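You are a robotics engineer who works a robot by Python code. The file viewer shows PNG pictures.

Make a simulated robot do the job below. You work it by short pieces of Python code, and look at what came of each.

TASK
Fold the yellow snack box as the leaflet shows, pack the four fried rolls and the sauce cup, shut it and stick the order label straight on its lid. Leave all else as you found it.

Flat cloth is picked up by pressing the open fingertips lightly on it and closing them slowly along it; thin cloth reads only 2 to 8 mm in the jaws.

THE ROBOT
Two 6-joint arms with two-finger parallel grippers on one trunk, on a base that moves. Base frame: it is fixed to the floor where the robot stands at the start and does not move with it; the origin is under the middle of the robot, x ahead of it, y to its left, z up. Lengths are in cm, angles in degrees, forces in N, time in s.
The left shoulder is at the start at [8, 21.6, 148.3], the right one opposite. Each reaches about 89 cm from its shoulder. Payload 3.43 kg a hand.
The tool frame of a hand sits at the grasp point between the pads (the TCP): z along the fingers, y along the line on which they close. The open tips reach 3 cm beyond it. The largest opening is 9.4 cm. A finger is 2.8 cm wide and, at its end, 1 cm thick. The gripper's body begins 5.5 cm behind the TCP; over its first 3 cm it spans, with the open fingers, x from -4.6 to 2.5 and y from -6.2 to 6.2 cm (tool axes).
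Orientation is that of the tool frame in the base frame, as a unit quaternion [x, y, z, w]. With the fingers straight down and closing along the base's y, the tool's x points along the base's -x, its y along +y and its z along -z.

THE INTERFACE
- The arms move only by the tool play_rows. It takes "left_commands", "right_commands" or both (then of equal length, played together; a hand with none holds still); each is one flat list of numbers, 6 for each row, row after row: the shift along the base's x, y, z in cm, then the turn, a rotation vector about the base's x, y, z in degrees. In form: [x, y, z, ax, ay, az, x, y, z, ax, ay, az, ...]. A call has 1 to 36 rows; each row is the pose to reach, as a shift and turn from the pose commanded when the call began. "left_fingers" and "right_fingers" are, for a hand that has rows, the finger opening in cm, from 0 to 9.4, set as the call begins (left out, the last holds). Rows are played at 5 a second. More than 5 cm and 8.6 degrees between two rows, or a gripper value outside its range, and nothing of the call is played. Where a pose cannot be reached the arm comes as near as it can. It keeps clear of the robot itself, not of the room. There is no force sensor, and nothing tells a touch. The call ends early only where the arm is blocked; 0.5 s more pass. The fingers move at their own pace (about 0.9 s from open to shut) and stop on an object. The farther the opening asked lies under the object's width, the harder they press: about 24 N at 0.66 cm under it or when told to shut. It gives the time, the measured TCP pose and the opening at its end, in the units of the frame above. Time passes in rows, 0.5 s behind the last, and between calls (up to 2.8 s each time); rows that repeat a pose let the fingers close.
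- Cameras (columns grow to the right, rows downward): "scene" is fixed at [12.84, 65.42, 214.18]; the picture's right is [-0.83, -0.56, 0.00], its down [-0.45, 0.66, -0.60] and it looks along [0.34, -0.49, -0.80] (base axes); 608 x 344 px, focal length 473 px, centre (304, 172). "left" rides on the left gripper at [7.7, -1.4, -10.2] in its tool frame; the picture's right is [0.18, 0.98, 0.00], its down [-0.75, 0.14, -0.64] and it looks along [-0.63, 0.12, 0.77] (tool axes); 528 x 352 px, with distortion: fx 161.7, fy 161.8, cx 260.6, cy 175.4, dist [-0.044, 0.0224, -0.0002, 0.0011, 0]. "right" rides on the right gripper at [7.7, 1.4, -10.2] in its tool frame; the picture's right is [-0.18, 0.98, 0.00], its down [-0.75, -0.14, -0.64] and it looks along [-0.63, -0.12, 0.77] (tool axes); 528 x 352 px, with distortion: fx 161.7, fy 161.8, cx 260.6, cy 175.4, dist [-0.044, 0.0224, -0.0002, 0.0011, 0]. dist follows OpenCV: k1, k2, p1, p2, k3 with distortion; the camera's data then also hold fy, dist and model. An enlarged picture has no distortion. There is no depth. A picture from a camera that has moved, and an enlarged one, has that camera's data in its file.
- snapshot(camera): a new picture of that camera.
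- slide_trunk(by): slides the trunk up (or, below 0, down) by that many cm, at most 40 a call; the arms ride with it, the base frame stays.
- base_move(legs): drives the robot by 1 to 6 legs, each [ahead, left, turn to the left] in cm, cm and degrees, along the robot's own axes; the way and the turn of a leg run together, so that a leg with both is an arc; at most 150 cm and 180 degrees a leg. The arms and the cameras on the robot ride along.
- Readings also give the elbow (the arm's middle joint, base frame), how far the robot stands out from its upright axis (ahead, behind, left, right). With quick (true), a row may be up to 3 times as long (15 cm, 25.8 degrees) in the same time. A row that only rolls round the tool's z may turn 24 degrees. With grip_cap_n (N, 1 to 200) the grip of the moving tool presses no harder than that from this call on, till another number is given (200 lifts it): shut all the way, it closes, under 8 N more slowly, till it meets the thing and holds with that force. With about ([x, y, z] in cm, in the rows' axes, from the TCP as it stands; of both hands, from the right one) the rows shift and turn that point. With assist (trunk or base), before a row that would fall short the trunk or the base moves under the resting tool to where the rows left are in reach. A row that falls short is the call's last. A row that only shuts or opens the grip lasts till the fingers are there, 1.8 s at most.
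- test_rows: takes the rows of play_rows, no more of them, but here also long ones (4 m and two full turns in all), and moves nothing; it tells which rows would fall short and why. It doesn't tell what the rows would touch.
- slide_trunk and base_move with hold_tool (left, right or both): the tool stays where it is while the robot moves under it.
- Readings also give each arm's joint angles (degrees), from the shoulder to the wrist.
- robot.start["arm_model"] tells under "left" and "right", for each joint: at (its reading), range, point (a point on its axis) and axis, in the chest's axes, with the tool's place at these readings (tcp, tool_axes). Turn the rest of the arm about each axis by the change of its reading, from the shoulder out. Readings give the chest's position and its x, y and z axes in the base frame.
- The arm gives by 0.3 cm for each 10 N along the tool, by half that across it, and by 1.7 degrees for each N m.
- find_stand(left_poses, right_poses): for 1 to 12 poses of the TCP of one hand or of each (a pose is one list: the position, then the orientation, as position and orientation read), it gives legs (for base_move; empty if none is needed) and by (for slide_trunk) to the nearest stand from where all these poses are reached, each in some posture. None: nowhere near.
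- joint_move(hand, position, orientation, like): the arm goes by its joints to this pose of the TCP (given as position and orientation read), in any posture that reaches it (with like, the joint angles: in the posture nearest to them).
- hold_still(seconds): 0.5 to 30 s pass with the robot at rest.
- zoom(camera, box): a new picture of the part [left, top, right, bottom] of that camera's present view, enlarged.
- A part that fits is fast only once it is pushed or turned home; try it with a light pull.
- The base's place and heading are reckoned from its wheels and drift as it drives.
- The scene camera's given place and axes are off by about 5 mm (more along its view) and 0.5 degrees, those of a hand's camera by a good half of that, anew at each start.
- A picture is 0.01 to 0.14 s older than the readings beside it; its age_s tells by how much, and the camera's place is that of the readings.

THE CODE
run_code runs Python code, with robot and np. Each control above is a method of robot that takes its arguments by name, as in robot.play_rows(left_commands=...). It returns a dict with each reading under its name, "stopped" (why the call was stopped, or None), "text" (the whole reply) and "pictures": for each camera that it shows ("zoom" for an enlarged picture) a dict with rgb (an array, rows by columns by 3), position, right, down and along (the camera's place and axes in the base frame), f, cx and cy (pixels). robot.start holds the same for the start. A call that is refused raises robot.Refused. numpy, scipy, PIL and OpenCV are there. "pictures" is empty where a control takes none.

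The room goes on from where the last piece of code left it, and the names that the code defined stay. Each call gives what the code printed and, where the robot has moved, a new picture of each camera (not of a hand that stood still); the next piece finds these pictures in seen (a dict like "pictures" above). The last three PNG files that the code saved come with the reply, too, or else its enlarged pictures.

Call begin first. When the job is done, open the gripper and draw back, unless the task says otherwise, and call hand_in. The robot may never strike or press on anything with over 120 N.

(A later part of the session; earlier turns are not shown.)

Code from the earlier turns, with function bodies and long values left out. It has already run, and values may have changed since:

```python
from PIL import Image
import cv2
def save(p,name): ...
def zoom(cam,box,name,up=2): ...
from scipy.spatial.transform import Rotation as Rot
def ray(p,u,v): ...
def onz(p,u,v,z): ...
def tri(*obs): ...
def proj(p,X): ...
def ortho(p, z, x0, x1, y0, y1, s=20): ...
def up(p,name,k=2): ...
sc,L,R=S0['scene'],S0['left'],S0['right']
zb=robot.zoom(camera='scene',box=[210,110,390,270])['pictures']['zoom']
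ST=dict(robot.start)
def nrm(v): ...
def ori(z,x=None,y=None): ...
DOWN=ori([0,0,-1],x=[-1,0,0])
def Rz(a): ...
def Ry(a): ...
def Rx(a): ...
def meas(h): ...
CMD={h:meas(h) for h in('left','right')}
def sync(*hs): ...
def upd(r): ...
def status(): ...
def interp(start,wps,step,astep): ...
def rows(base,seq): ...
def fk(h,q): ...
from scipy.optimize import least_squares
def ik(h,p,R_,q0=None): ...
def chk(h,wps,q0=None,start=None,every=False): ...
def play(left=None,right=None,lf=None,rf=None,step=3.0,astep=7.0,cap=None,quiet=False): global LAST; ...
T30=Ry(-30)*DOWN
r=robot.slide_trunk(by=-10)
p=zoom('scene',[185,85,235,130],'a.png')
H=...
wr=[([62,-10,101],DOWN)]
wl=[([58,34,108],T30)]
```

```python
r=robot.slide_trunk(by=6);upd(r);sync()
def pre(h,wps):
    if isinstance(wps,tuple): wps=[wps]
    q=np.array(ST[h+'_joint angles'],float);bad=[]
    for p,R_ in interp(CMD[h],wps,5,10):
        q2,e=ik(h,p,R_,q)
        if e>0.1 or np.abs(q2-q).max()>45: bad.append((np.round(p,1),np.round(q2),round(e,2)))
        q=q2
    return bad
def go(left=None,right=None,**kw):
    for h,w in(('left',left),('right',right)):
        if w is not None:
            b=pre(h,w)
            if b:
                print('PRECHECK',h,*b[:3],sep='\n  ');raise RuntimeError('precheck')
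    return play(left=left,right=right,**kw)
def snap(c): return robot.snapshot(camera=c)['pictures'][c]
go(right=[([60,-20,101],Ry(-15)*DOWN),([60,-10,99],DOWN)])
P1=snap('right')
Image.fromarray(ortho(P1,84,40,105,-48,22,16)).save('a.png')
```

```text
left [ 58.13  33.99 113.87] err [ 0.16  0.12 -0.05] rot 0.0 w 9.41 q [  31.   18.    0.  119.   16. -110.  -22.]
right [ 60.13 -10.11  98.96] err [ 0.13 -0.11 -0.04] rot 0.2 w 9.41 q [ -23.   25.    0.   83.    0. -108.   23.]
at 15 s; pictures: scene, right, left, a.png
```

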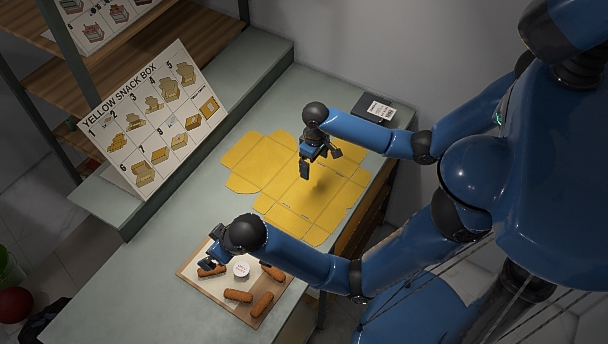

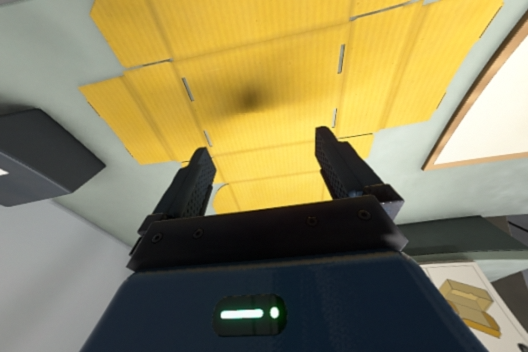

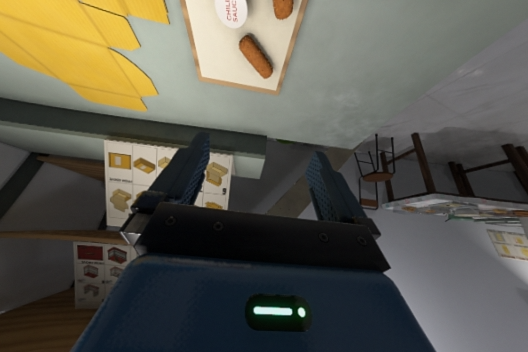

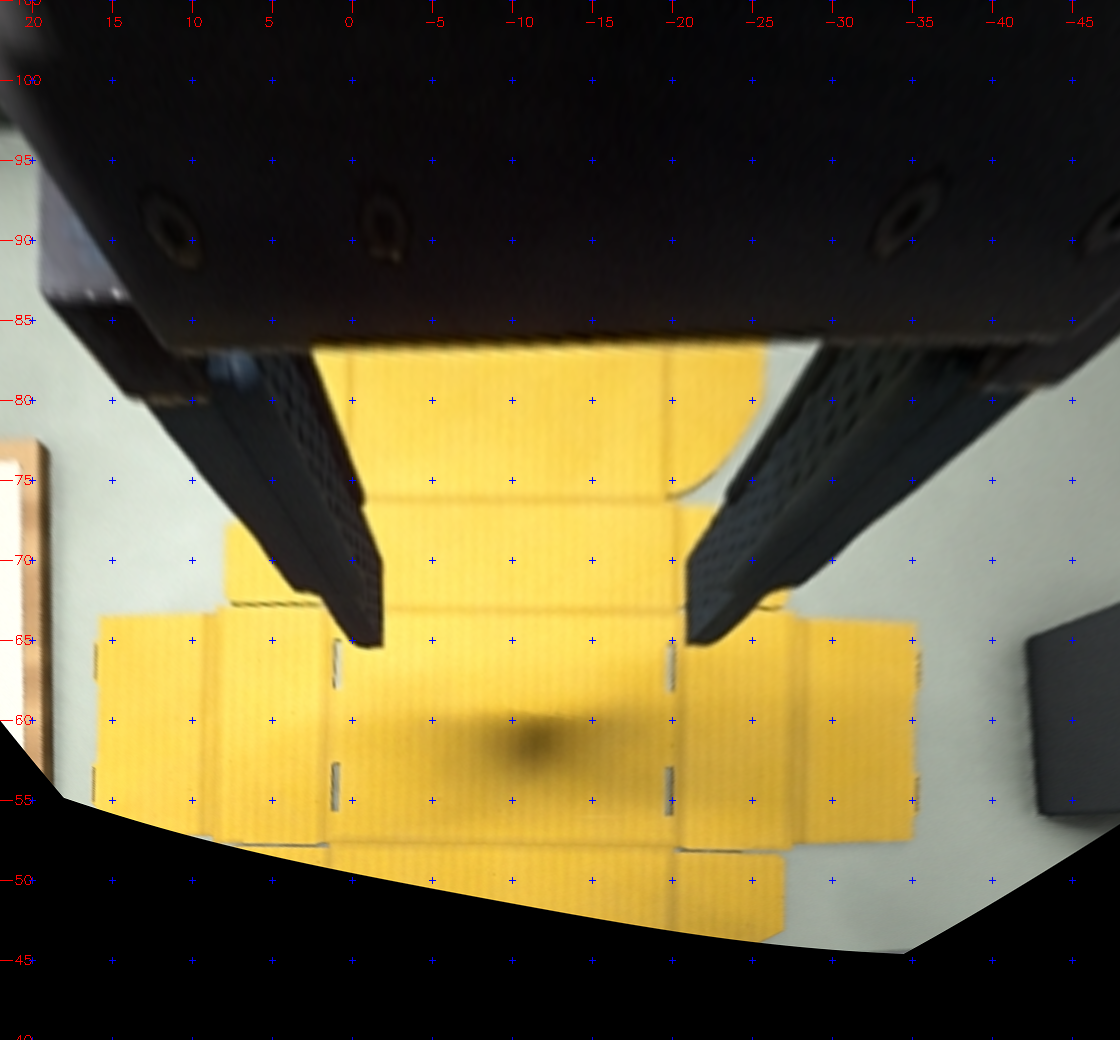

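```python
go(right=([60,-10,89],DOWN),rf=0)
for z in np.arange(88,86.5,-0.15):
    play(right=([60,-10,z],DOWN),quiet=True)
    p,_=meas('right');print(round(z,2),p,round(p[2]-z,2),ST['chest position'])
    if p[2]-z>0.22: break
zoom('scene',[285,160,345,210],'a.png')
zoom('right',[200,90,330,200],'b.png')
```

```text
left [ 58.15  33.98 113.87] err [ 0.18  0.11 -0.05] rot 0.0 w 9.41 q [  31.   18.    0.  119.   16. -110.  -22.]
right [ 60.29 -10.09  88.82] err [ 0.29 -0.09 -0.18] rot 0.2 w 0.0 q [-23.  24.   0.  66.   0. -90.  23.]
88.0 [ 60.21 -10.09  87.86] -0.14 [6.16, -8.04, 144.29]
87.85 [ 60.14 -10.15  87.86] 0.01 [6.13, -8.05, 144.29]
87.7 [ 60.13 -10.16  87.82] 0.12 [6.13, -8.05, 144.29]
87.55 [ 60.27 -10.1   87.43] -0.12 [6.13, -8.05, 144.29]
87.4 [60.15 -9.98 87.48] 0.08 [6.14, -8.04, 144.29]
87.25 [ 60.18 -10.05  87.22] -0.03 [6.12, -8.05, 144.29]
87.1 [ 60.18 -10.05  87.22] 0.12 [5.98, -8.12, 144.28]
86.95 [ 60.18 -10.05  87.21] 0.26 [5.96, -8.12, 144.28]
at 20 s; pictures: scene, right, a.png, b.png
```

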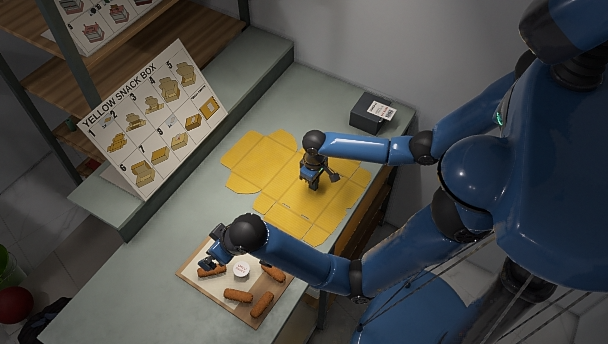

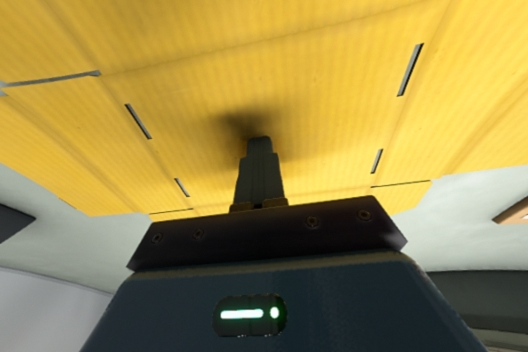

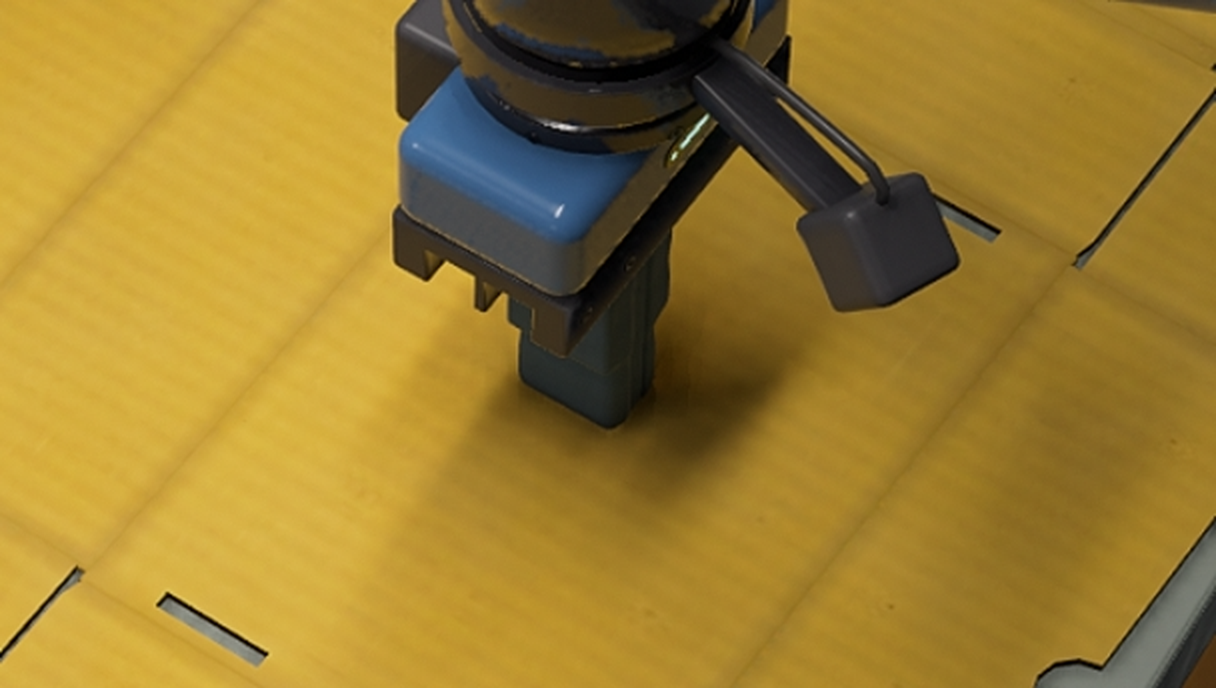

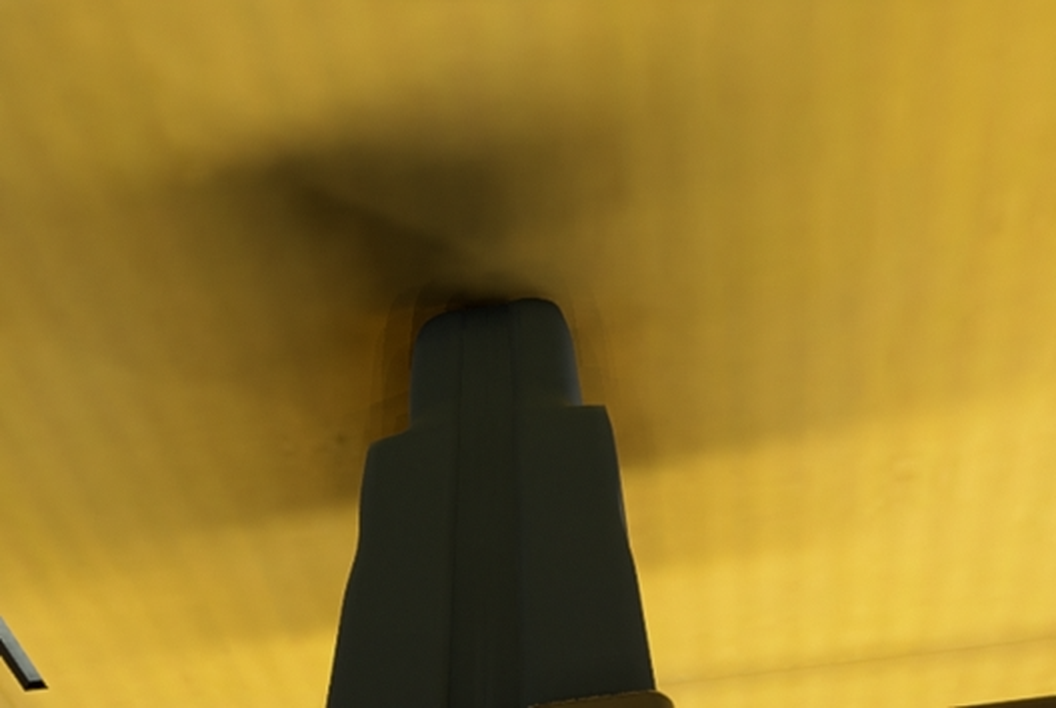

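```python
CAL=[]
go(right=([60,-10,93],DOWN),rf=9.4,quiet=True)
for pos,yaw,t in [([60,-10,93],0,0),([58,-16,96],60,0),([58,-12,97],-70,0),([52,-12,97],0,-15),([62,-22,94],20,0)]:
    go(right=(pos,Rz(yaw)*Ry(t)*DOWN),quiet=True);robot.hold_still(seconds=0.5)
    CAL.append(('right',snap('right')))
go(right=([52,-38,104],T30),quiet=True)
go(left=[([58,15,104],T30),([60,-4,95],DOWN)],quiet=True)
for pos,yaw,t in [([60,-8,93],0,0),([58,-4,96],-60,0),([58,-8,97],70,0),([52,-8,97],0,-15),([62,2,94],-20,0)]:
    go(left=(pos,Rz(yaw)*Ry(t)*DOWN),quiet=True);robot.hold_still(seconds=0.5)
    CAL.append(('left',snap('left')))
ims=[c[1]['rgb'] for c in CAL]
Image.fromarray(np.vstack([np.hstack([ims[i],ims[i+5]]) for i in range(5)]).astype(np.uint8)).save('a.png')
```

```text
at 54 s; pictures: scene, right, left, a.png
```

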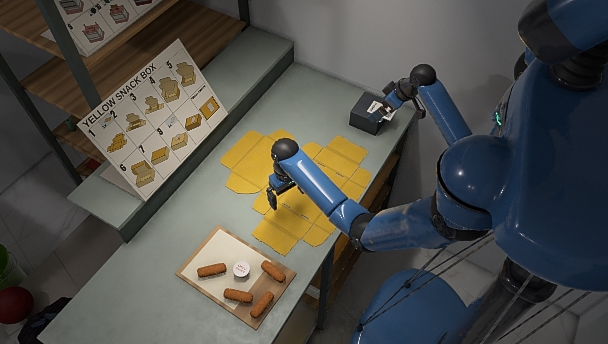

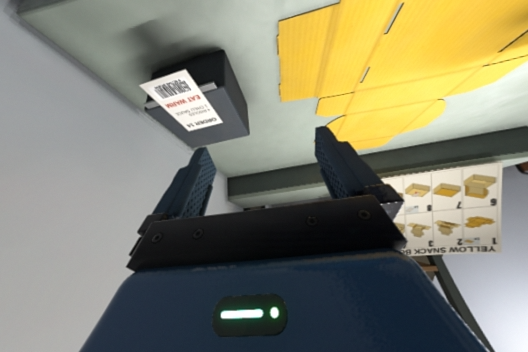

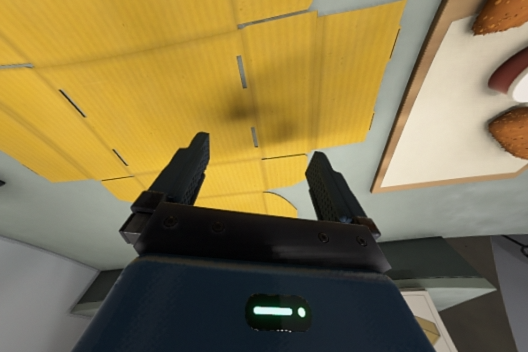

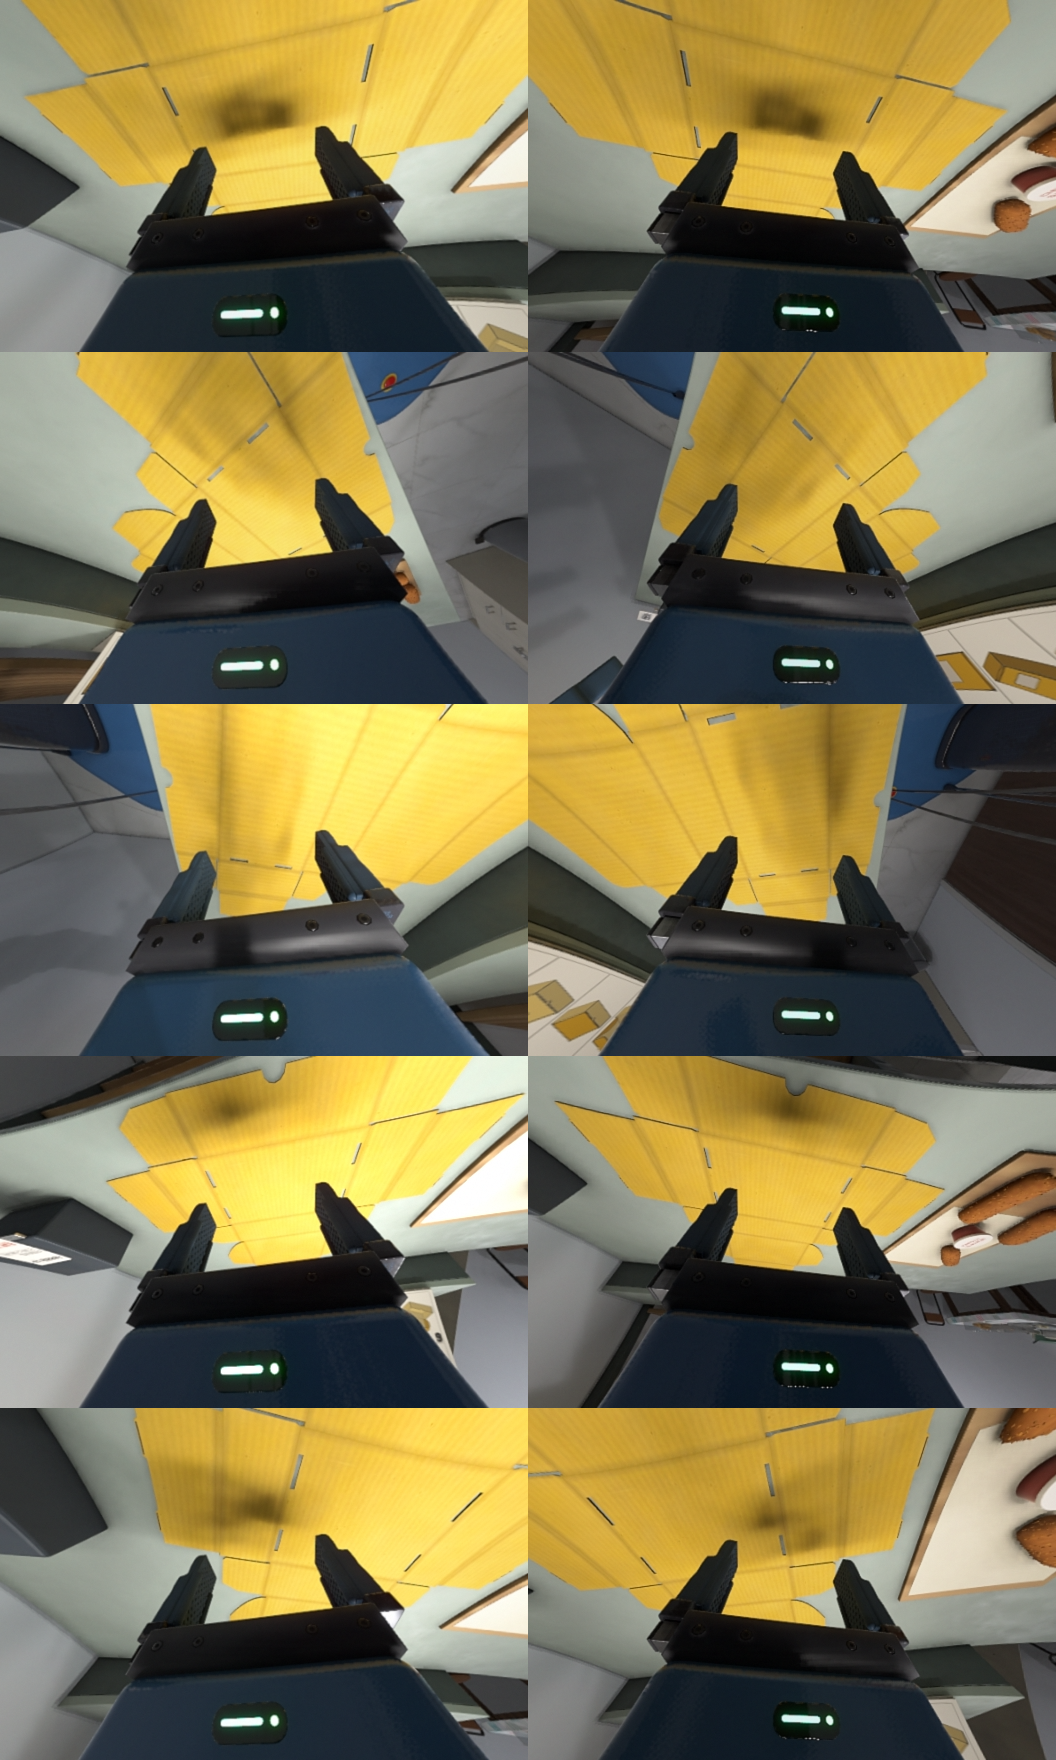

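```python
from scipy import ndimage as ndi
Z0=84.2
def ymask(rgb,k=4):
    a=cv2.resize(np.asarray(rgb).astype(np.float32),None,fx=k,fy=k,interpolation=cv2.INTER_CUBIC)
    y=(a[...,0]+a[...,1])/2-a[...,2]
    loc=ndi.maximum_filter(cv2.GaussianBlur(y,(0,0),k*0.7),size=6*k)
    m=(y>0.5*loc)&(y>30)&(a[...,1]>0.66*a[...,0])&(a[...,2]<0.75*a[...,0])
    lab,n=ndi.label(m);s=ndi.sum(m,lab,range(1,n+1));return lab==(np.argmax(s)+1),a
mref,_=ymask(zb['rgb'])
SD=(ndi.distance_transform_edt(~mref)-ndi.distance_transform_edt(mref))/4
def corr(p,c):
    q=dict(p);B=np.stack([p['right'],p['down'],p['along']],1).astype(float)
    u,_,vt=np.linalg.svd(B);B=u@vt
    q['position']=np.array(p['position'])+B@c[:3];B2=B@Rot.from_rotvec(np.radians(c[3:6])).as_matrix()
    q['right'],q['down'],q['along']=B2.T;return q
def undist(p,uv):
    if p.get('dist') is None: return (uv-[p['cx'],p['cy']])/p['f']
    K=np.array([[p['f'],0,p['cx']],[0,p.get('fy',p['f']),p['cy']],[0,0,1]])
    return cv2.undistortPointsIter(uv[:,None].astype(float),K,np.array(p['dist'],float),None,None,(3,100,1e-9))[:,0]
OBS=[]
for h,p in CAL:
    m,a=ymask(p['rgb'])
    dark=ndi.binary_opening(a.max(2)<85,iterations=8);dark=ndi.binary_dilation(dark,iterations=16)
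    e=m&~ndi.binary_erosion(m)&~dark;e[:12]=0;e[:,:12]=0;e[:,-12:]=0
    v,u=np.nonzero(e);uv=(np.stack([u,v],1)[::12]+0.5)/4-0.5
    OBS.append((h,p,undist(p,uv)))
def res(x,sep=False):
    s=corr(zb,x[:6]);out=[]
    for h,p,xy in OBS:
        q=corr(p,x[6:12] if h=='left' else x[12:18])
        d=xy[:,:1]*q['right']+xy[:,1:]*q['down']+q['along'];X=q['position']+d*((Z0-q['position'][2])/d[:,2:])
        uv=(proj(s,X)+0.5)*4-0.5
        r=ndi.map_coordinates(SD,[uv[:,1],uv[:,0]],order=1,mode='nearest')*0.15
        out.append(r/np.maximum(1,np.linalg.norm(X-q['position'],axis=1)/25))
    if sep: return out
    return np.r_[np.concatenate(out),x[:6]*0.3,x[6:]*0.5]
x=np.zeros(18)
for fs in(0.5,0.15,0.08):
    x=least_squares(res,x,loss='cauchy',f_scale=fs,diff_step=None,x_scale=0.1).x
print(x.reshape(3,6));print([round(float(np.median(np.abs(r))),3) for r in res(x,True)],[round(float(np.median(np.abs(r))),3) for r in res(x*0,True)])
CC={'scene':x[:6],'left':x[6:12],'right':x[12:]}
Image.fromarray(ortho(corr(zb,CC['scene']),Z0,42,98,-38,19,20)).save('a.png')
```

```text
[[-1.   -0.51 -0.17 -0.43  0.53  0.32]
 [ 0.23 -0.49 -0.11  0.22 -0.47  0.32]
 [ 0.02 -0.17  0.54 -0.08  0.04  0.65]]
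[0.038, 0.045, 0.033, 0.062, 0.069, 0.076, 0.052, 0.082, 0.065, 0.072] [0.499, 0.378, 0.588, 0.546, 0.276, 0.337, 0.187, 0.521, 0.143, 0.238]
at 54 s; pictures: a.png
```

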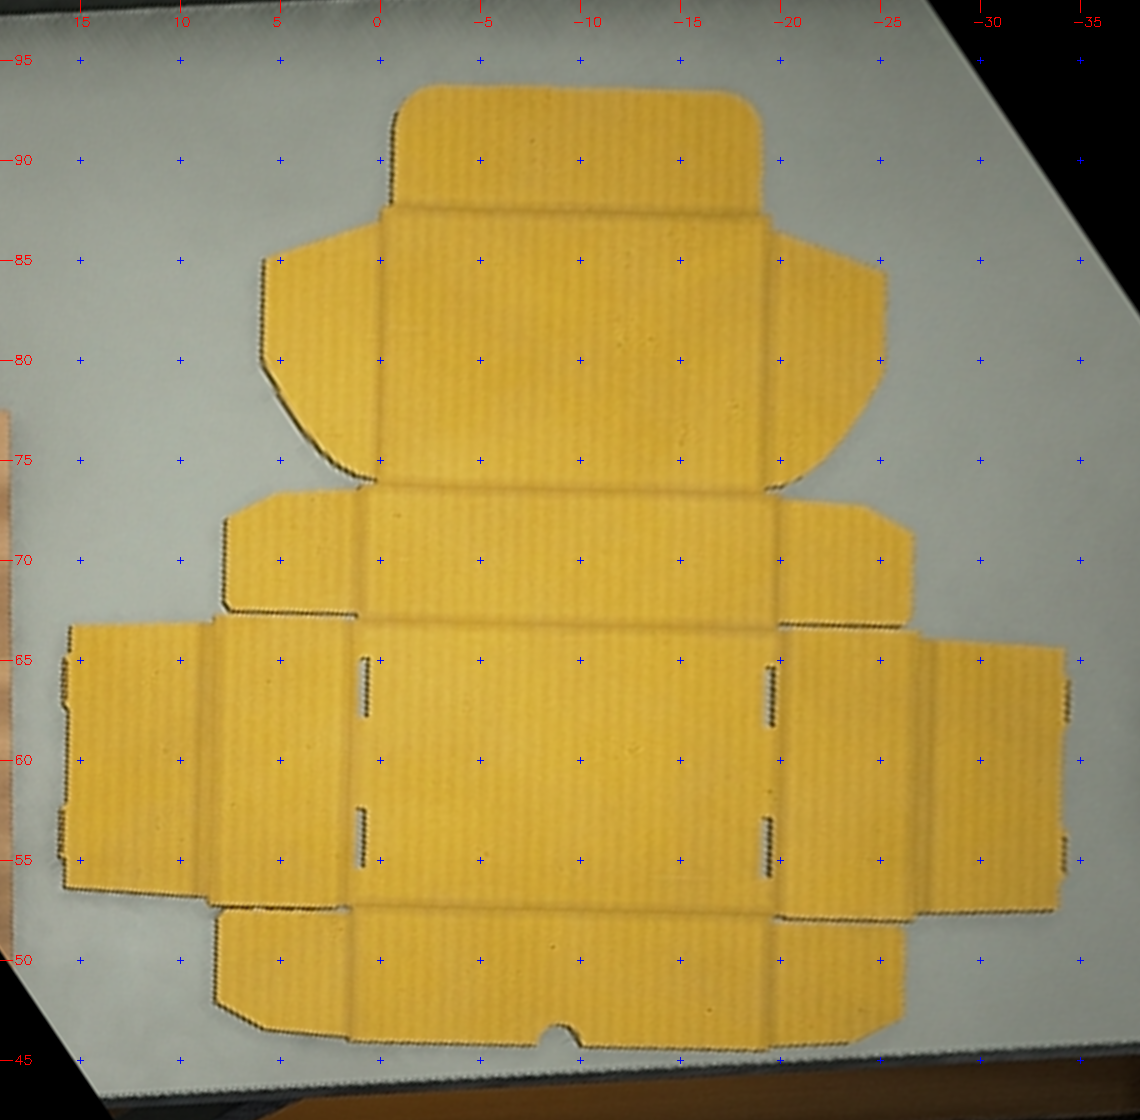

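```python
def snap(c): return corr(robot.snapshot(camera=c)['pictures'][c],CC[c])
def zoom(cam,box,name=None,k=2):
    p=corr(robot.zoom(camera=cam,box=[int(round(b)) for b in box])['pictures']['zoom'],CC[cam])
    if name: up(p,name,k)
    return p
def plane(p,o,a,b,ra,rb,s=40,grid=1):
    A,B=np.meshgrid(np.arange(ra[0],ra[1],1/s),np.arange(rb[0],rb[1],1/s))
    X=np.array(o)+A.reshape(-1,1)*np.array(a)+B.reshape(-1,1)*np.array(b)
    uv=proj(p,X).astype(np.float32)
    im=np.ascontiguousarray(cv2.remap(np.asarray(p['rgb']).astype(np.uint8),uv[:,0].reshape(A.shape),uv[:,1].reshape(A.shape),cv2.INTER_CUBIC))
    for i in np.arange(np.ceil(ra[0]/grid)*grid,ra[1],grid):
        cv2.putText(im,'%g'%i,(int((i-ra[0])*s)-6,14),0,0.45,(255,0,0),1)
        for j in np.arange(np.ceil(rb[0]/grid)*grid,rb[1],grid):
            cv2.drawMarker(im,(int((i-ra[0])*s),int((j-rb[0])*s)),(255,0,0),cv2.MARKER_CROSS,5,1)
    for j in np.arange(np.ceil(rb[0]/grid)*grid,rb[1],grid): cv2.putText(im,'%g'%j,(2,int((j-rb[0])*s)+4),0,0.45,(255,0,0),1)
    return im
p=zoom('left',[110,110,400,260]);t,Rt=meas('left');M=Rt.as_matrix()
p['rgb']=(255*(p['rgb']/255.)**0.5)
Image.fromarray(plane(p,t+1.4*M[:,0],M[:,1],M[:,2],(-9,9),(-7,5),60)).save('a.png')
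zoom('left',[150,120,230,200],'b.png')
uv=proj(corr(sc,CC['scene']),t)[0];zoom('scene',[uv[0]-35,uv[1]-35,uv[0]+35,uv[1]+20],'c.png');
```

```text
at 54 s; pictures: a.png, b.png, c.png
```

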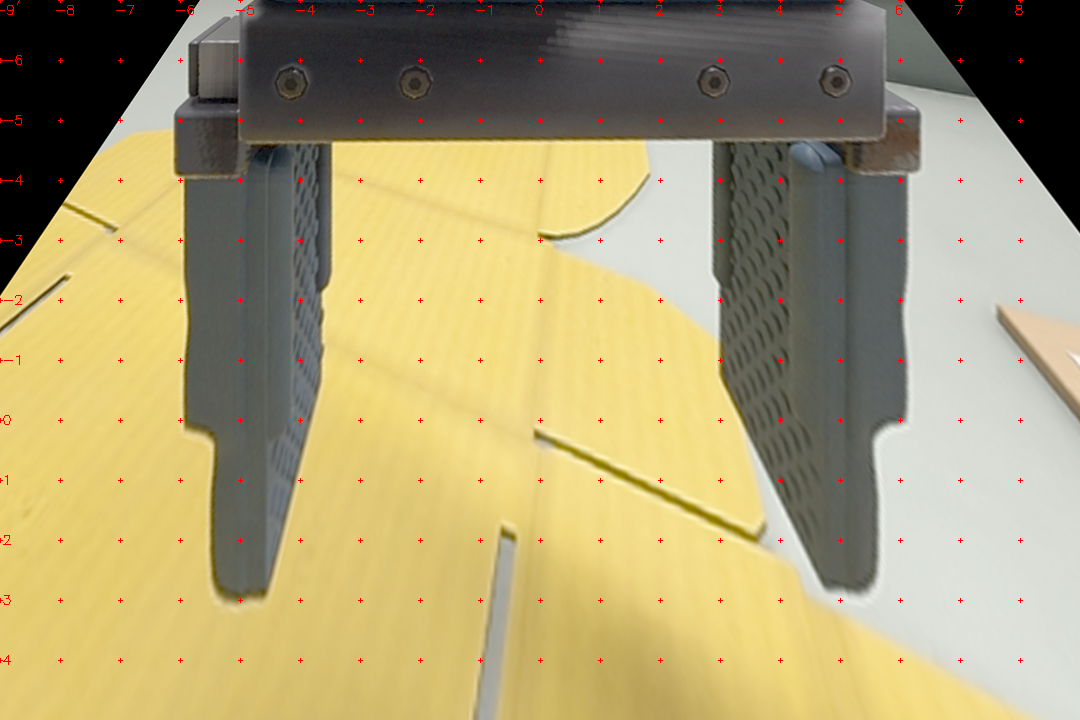

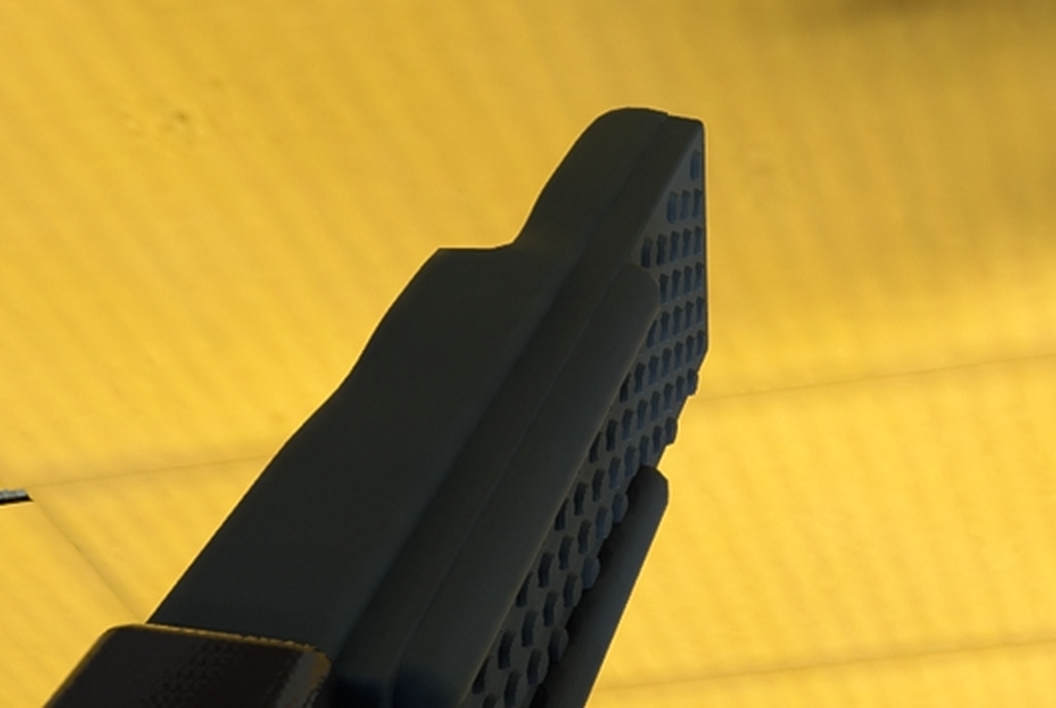

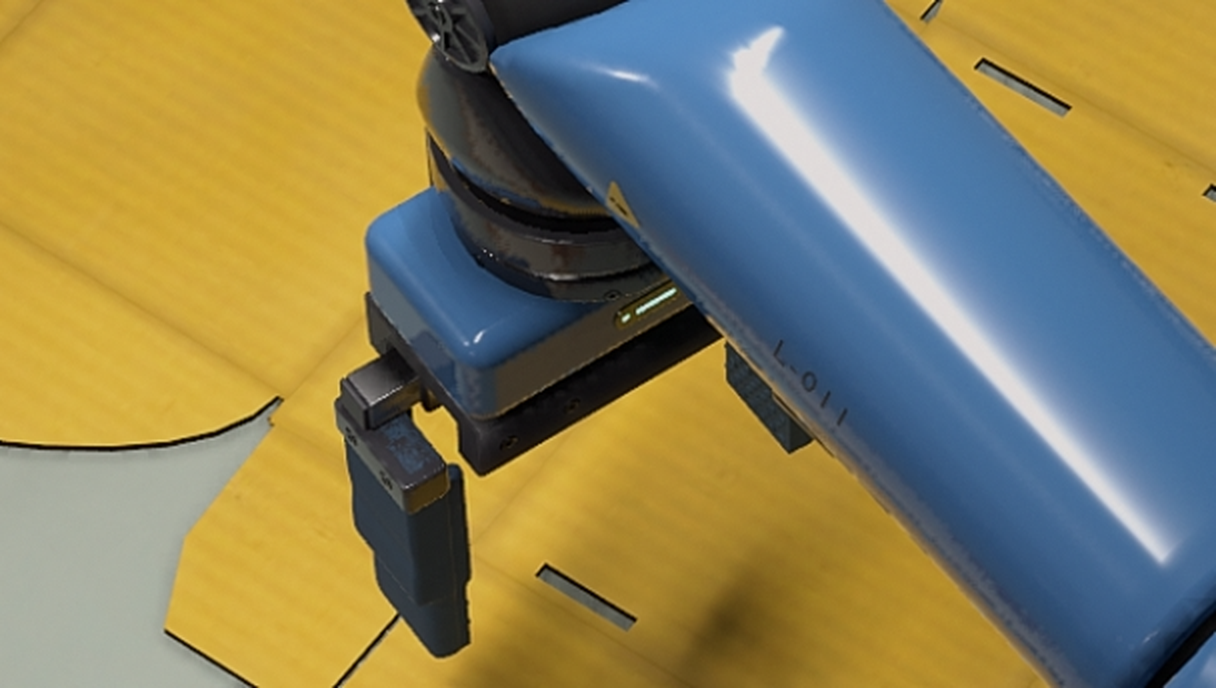

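```python
TZ=84.0
BX=dict(x=59.62,y=-9.3,a=-1.1)
def B(u,v,h=0): return np.array([BX['x'],BX['y'],TZ])+Rz(BX['a']).apply([u,v,h])
def BR(R_): return Rz(BX['a'])*R_
def at(u,v,h,R_,pt=(0,0,3)):
    R2=BR(R_);return (B(u,v,h)-R2.apply(pt),R2)
LO=Rz(-90)*DOWN  # left hand, camera outboard (+y), tool y = +x
RO=Rz(90)*DOWN   # right hand, camera outboard (-y), tool y = -x
LP=Ry(-2.5)*LO
PADN=(0,-4.7,3)
go(left=[at(-2,10,8,Rz(-45)*DOWN),at(-14.4,6,3,LP,PADN)],quiet=True)
go(right=[at(0,-14,12,Rz(45)*Ry(-10)*DOWN),at(1,-7,2,RO)],rf=8,quiet=True)
go(right=at(1,-7,-0.2,RO),step=1)
go(left=at(-14.4,6,0.4,LP,PADN),step=1)
zoom('left',[130,60,400,240],'a.png');
```

```text
left [49.92 -3.14 90.36] err [ 0.02 -0.03  0.16] rot 0.2 w 9.41 q [-25.   5.   0.  96.  -1. -98. -66.]
right [ 60.53 -16.41  87.34] err [ 0.04 -0.09  0.54] rot 0.1 w 8.06 q [-16.  22.   0.  67.  -0. -89. -73.]
left [49.93 -3.04 87.71] err [0.03 0.07 0.11] rot 0.2 w 9.41 q [-25.   5.   0.  91.  -1. -94. -66.]
right [ 60.54 -16.41  87.34] err [ 0.05 -0.09  0.54] rot 0.1 w 8.06 q [-16.  22.   0.  67.  -0. -89. -73.]
at 62 s; pictures: scene, right, left, a.png
```

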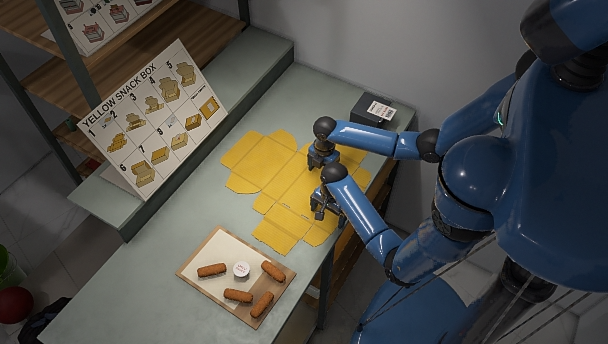

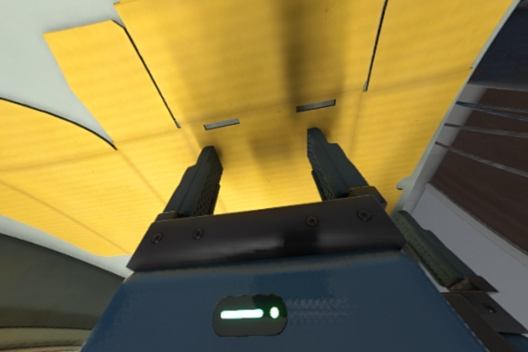

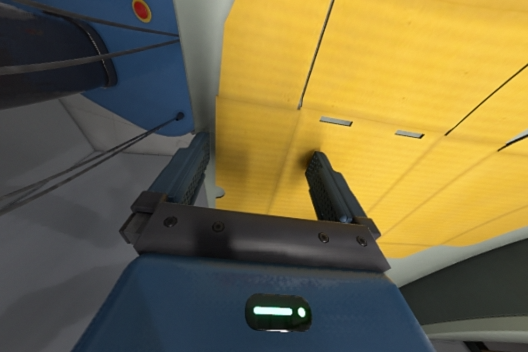

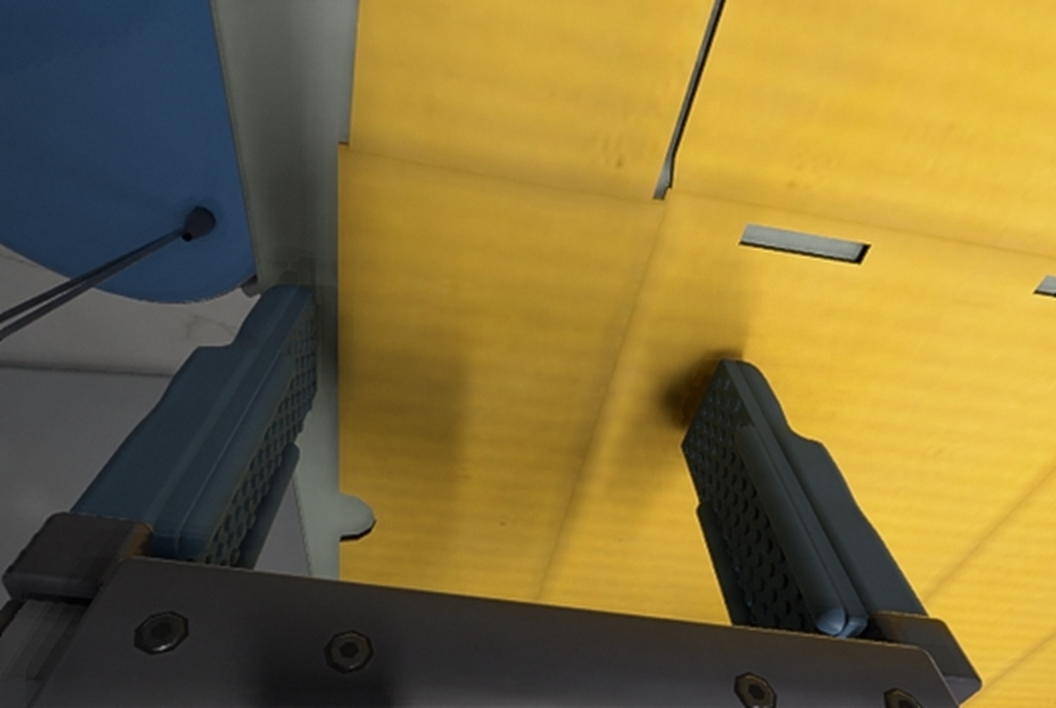

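```python
def ub(X): return Rz(-BX['a']).apply(np.array(X)-np.array([BX['x'],BX['y'],TZ]))
def mpt(h,pt=(0,0,3)):
    p,R_=meas(h);return ub(p+R_.apply(pt))
for u,h in [(-14.4,0.1),(-14.4,-0.05),(-14.4,-0.15),(-14.0,-0.1),(-13.8,-0.1),(-13.6,-0.1),(-13.45,-0.1)]:
    play(left=at(u,6,h,LP,PADN),quiet=True);print(u,h,mpt('left',PADN),mpt('right'))
zoom('left',[170,100,260,190],'a.png');
```

```text
-14.4 0.1 [-14.27   6.11   0.31] [ 1.06 -7.1   0.34]
-14.4 -0.05 [-14.47   5.97   0.09] [ 1.06 -7.1   0.34]
-14.4 -0.15 [-14.47   5.97   0.08] [ 1.06 -7.1   0.34]
-14.0 -0.1 [-13.92   6.05   0.03] [ 1.06 -7.1   0.34]
-13.8 -0.1 [-13.92   6.11   0.01] [ 1.07 -7.09  0.34]
-13.6 -0.1 [-13.76   6.23  -0.04] [ 1.21 -7.08  0.35]
-13.45 -0.1 [-13.6    6.15   0.01] [ 1.24 -7.09  0.35]
at 66 s; pictures: scene, left, a.png
```

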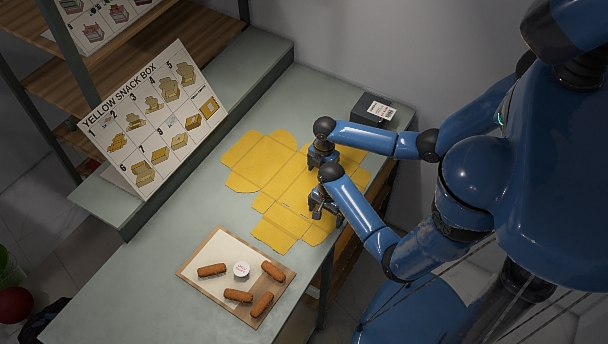

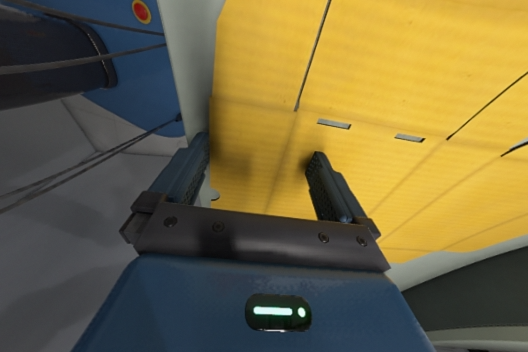

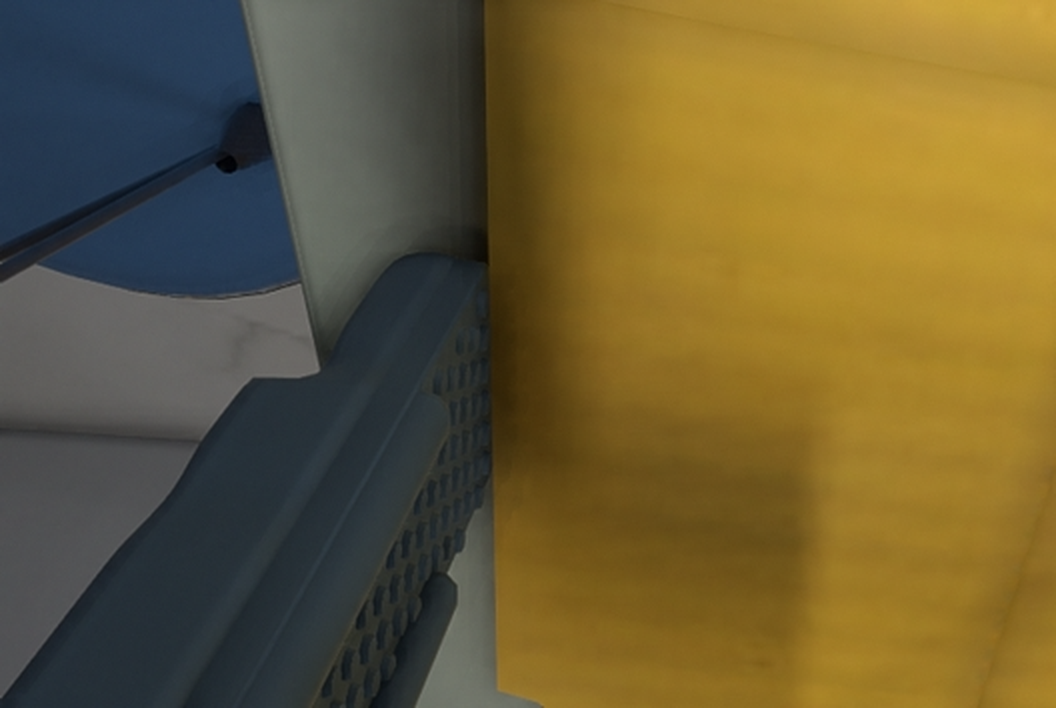

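```python
w=[at(-7.1-6.3*np.cos(np.radians(a)),6,6.3*np.sin(np.radians(a))-0.05,LP,PADN) for a in np.arange(3,37,3)]
go(left=w);print(mpt('left',PADN),mpt('right'))
zoom('left',[130,60,400,240],'a.png');
```

```text
left [52.11 -3.16 90.95] err [ 0.01 -0.01  0.09] rot 0.2 w 9.41 q [-24.   8.   0.  93.  -1. -99. -67.]
right [ 60.79 -16.39  87.37] err [ 0.3  -0.07  0.57] rot 0.2 w 7.94 q [-16.  22.   0.  67.  -0. -89. -73.]
[-12.19   6.02   3.75] [ 1.31 -7.07  0.37]
at 68 s; pictures: scene, left, a.png
```

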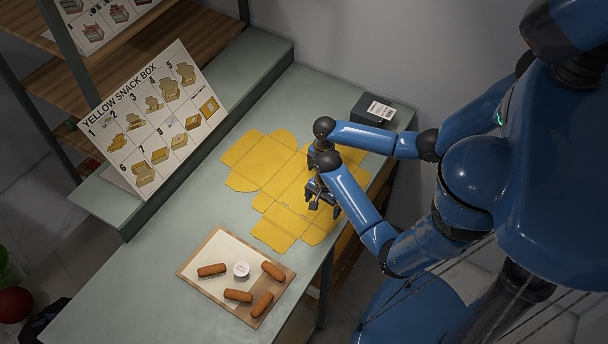

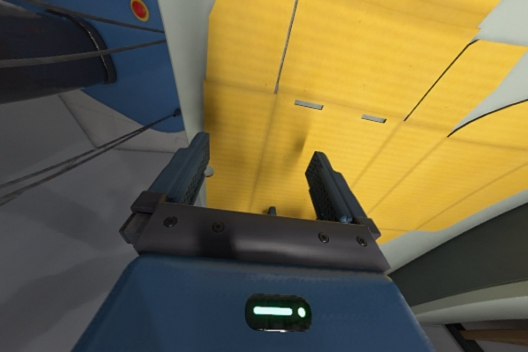

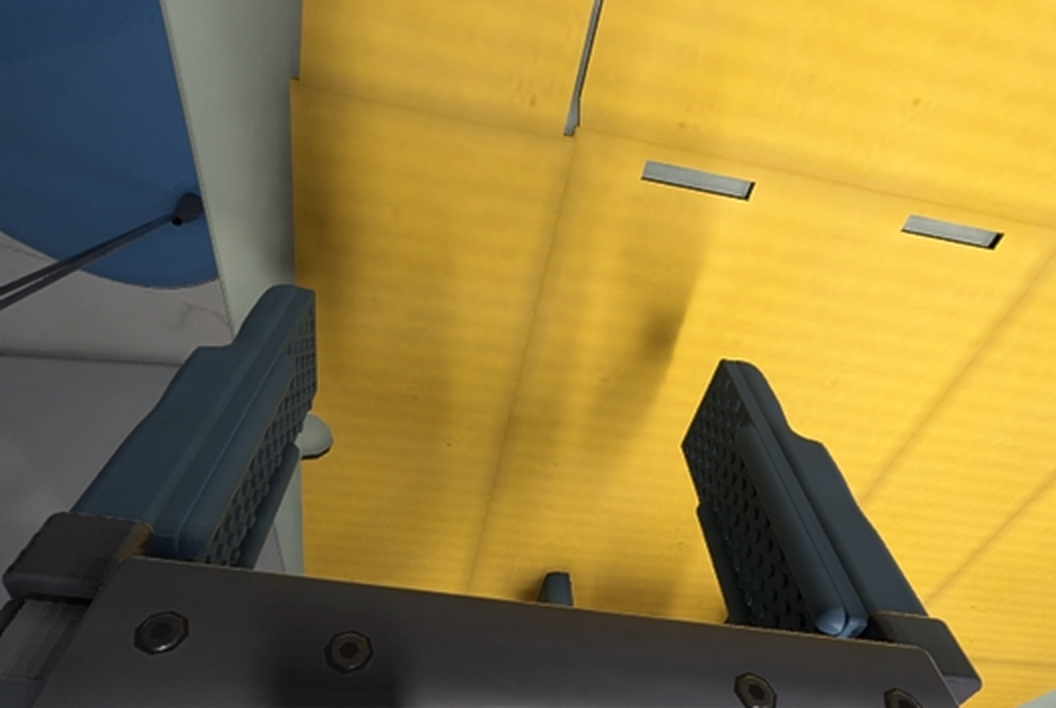

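```python
go(left=[at(-14.4,6,3,LP,PADN),at(-14.4,6,0.3,LP,PADN)],quiet=True)
ims=[]
def side(h,v,ru,rh,s=60,box=None):
    p=zoom(h,box) if box else snap(h)
    return plane(p,B(0,v,0),B(1,0)-B(0,0),[0,0,-1],ru,(-rh[1],-rh[0]),s)
for u,h in [(-14.4,-0.15),(-13.6,-0.15),(-13.2,-0.15),(-13.2,0.15),(-13.2,0.45),(-13.15,0.8),(-13.1,1.2),(-13.0,1.6)]:
    play(left=at(u,6,h,LP,PADN),quiet=True);print(u,h,mpt('left',PADN),mpt('right'),ST['left_grip_width'])
    ims.append(cv2.resize(zoom('left',[165,70,315,170])['rgb'].astype(np.uint8),(528,352)))
Image.fromarray(np.vstack([np.hstack(ims[i:i+2]) for i in range(0,8,2)])).save('a.png')
```

```text
-14.4 -0.15 [-14.38   5.94  -0.01] [ 1.31 -7.07  0.37] 9.41
-13.6 -0.15 [-13.73   5.98  -0.01] [ 1.3  -7.07  0.37] 9.41
-13.2 -0.15 [-13.5    6.03   0.11] [ 1.31 -7.07  0.37] 9.41
-13.2 0.15 [-13.27   6.08   0.18] [ 1.34 -7.07  0.37] 9.41
-13.2 0.45 [-13.35   6.13   0.51] [ 1.34 -7.07  0.37] 9.41
-13.15 0.8 [-13.19   6.19   0.79] [ 1.35 -7.06  0.37] 9.41
-13.1 1.2 [-13.25   6.2    1.23] [ 1.36 -7.06  0.37] 9.41
-13.0 1.6 [-13.02   6.13   1.54] [ 1.36 -7.05  0.37] 9.41
at 73 s; pictures: scene, left, a.png
```

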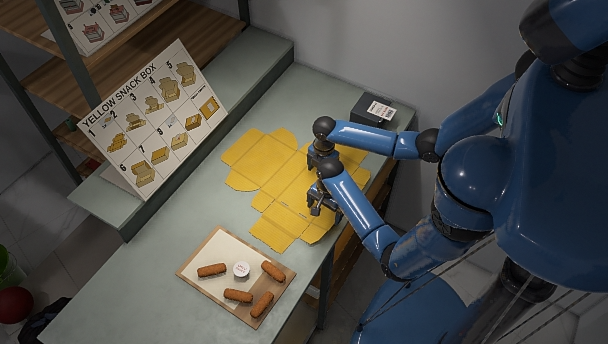

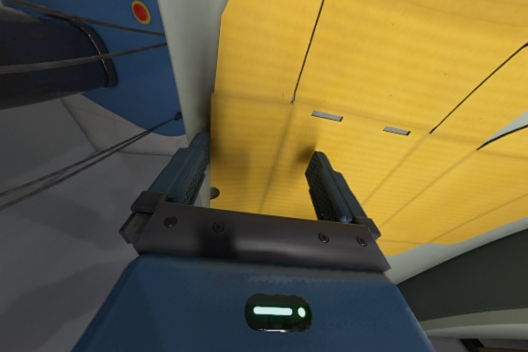

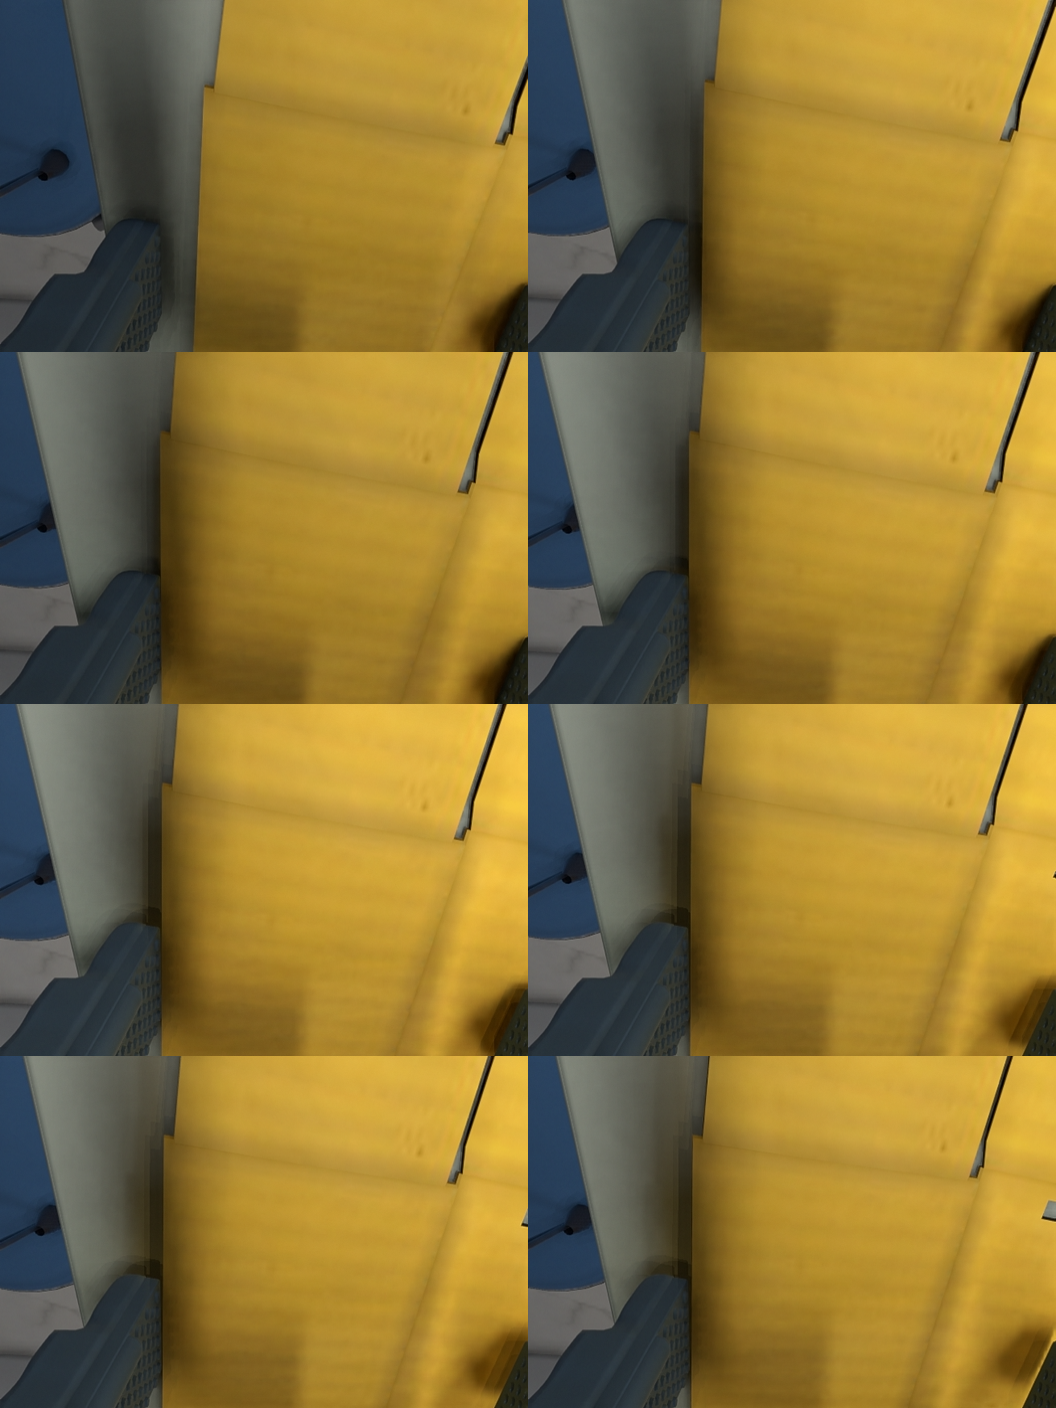

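```python
p=zoom('scene',[210,110,390,270],'b.png')
Image.fromarray(ortho(p,Z0,42,98,-38,19,20)).save('a.png')
zoom('right',[300,80,480,240],'c.png');
```

```text
at 73 s; pictures: b.png, a.png, c.png
```

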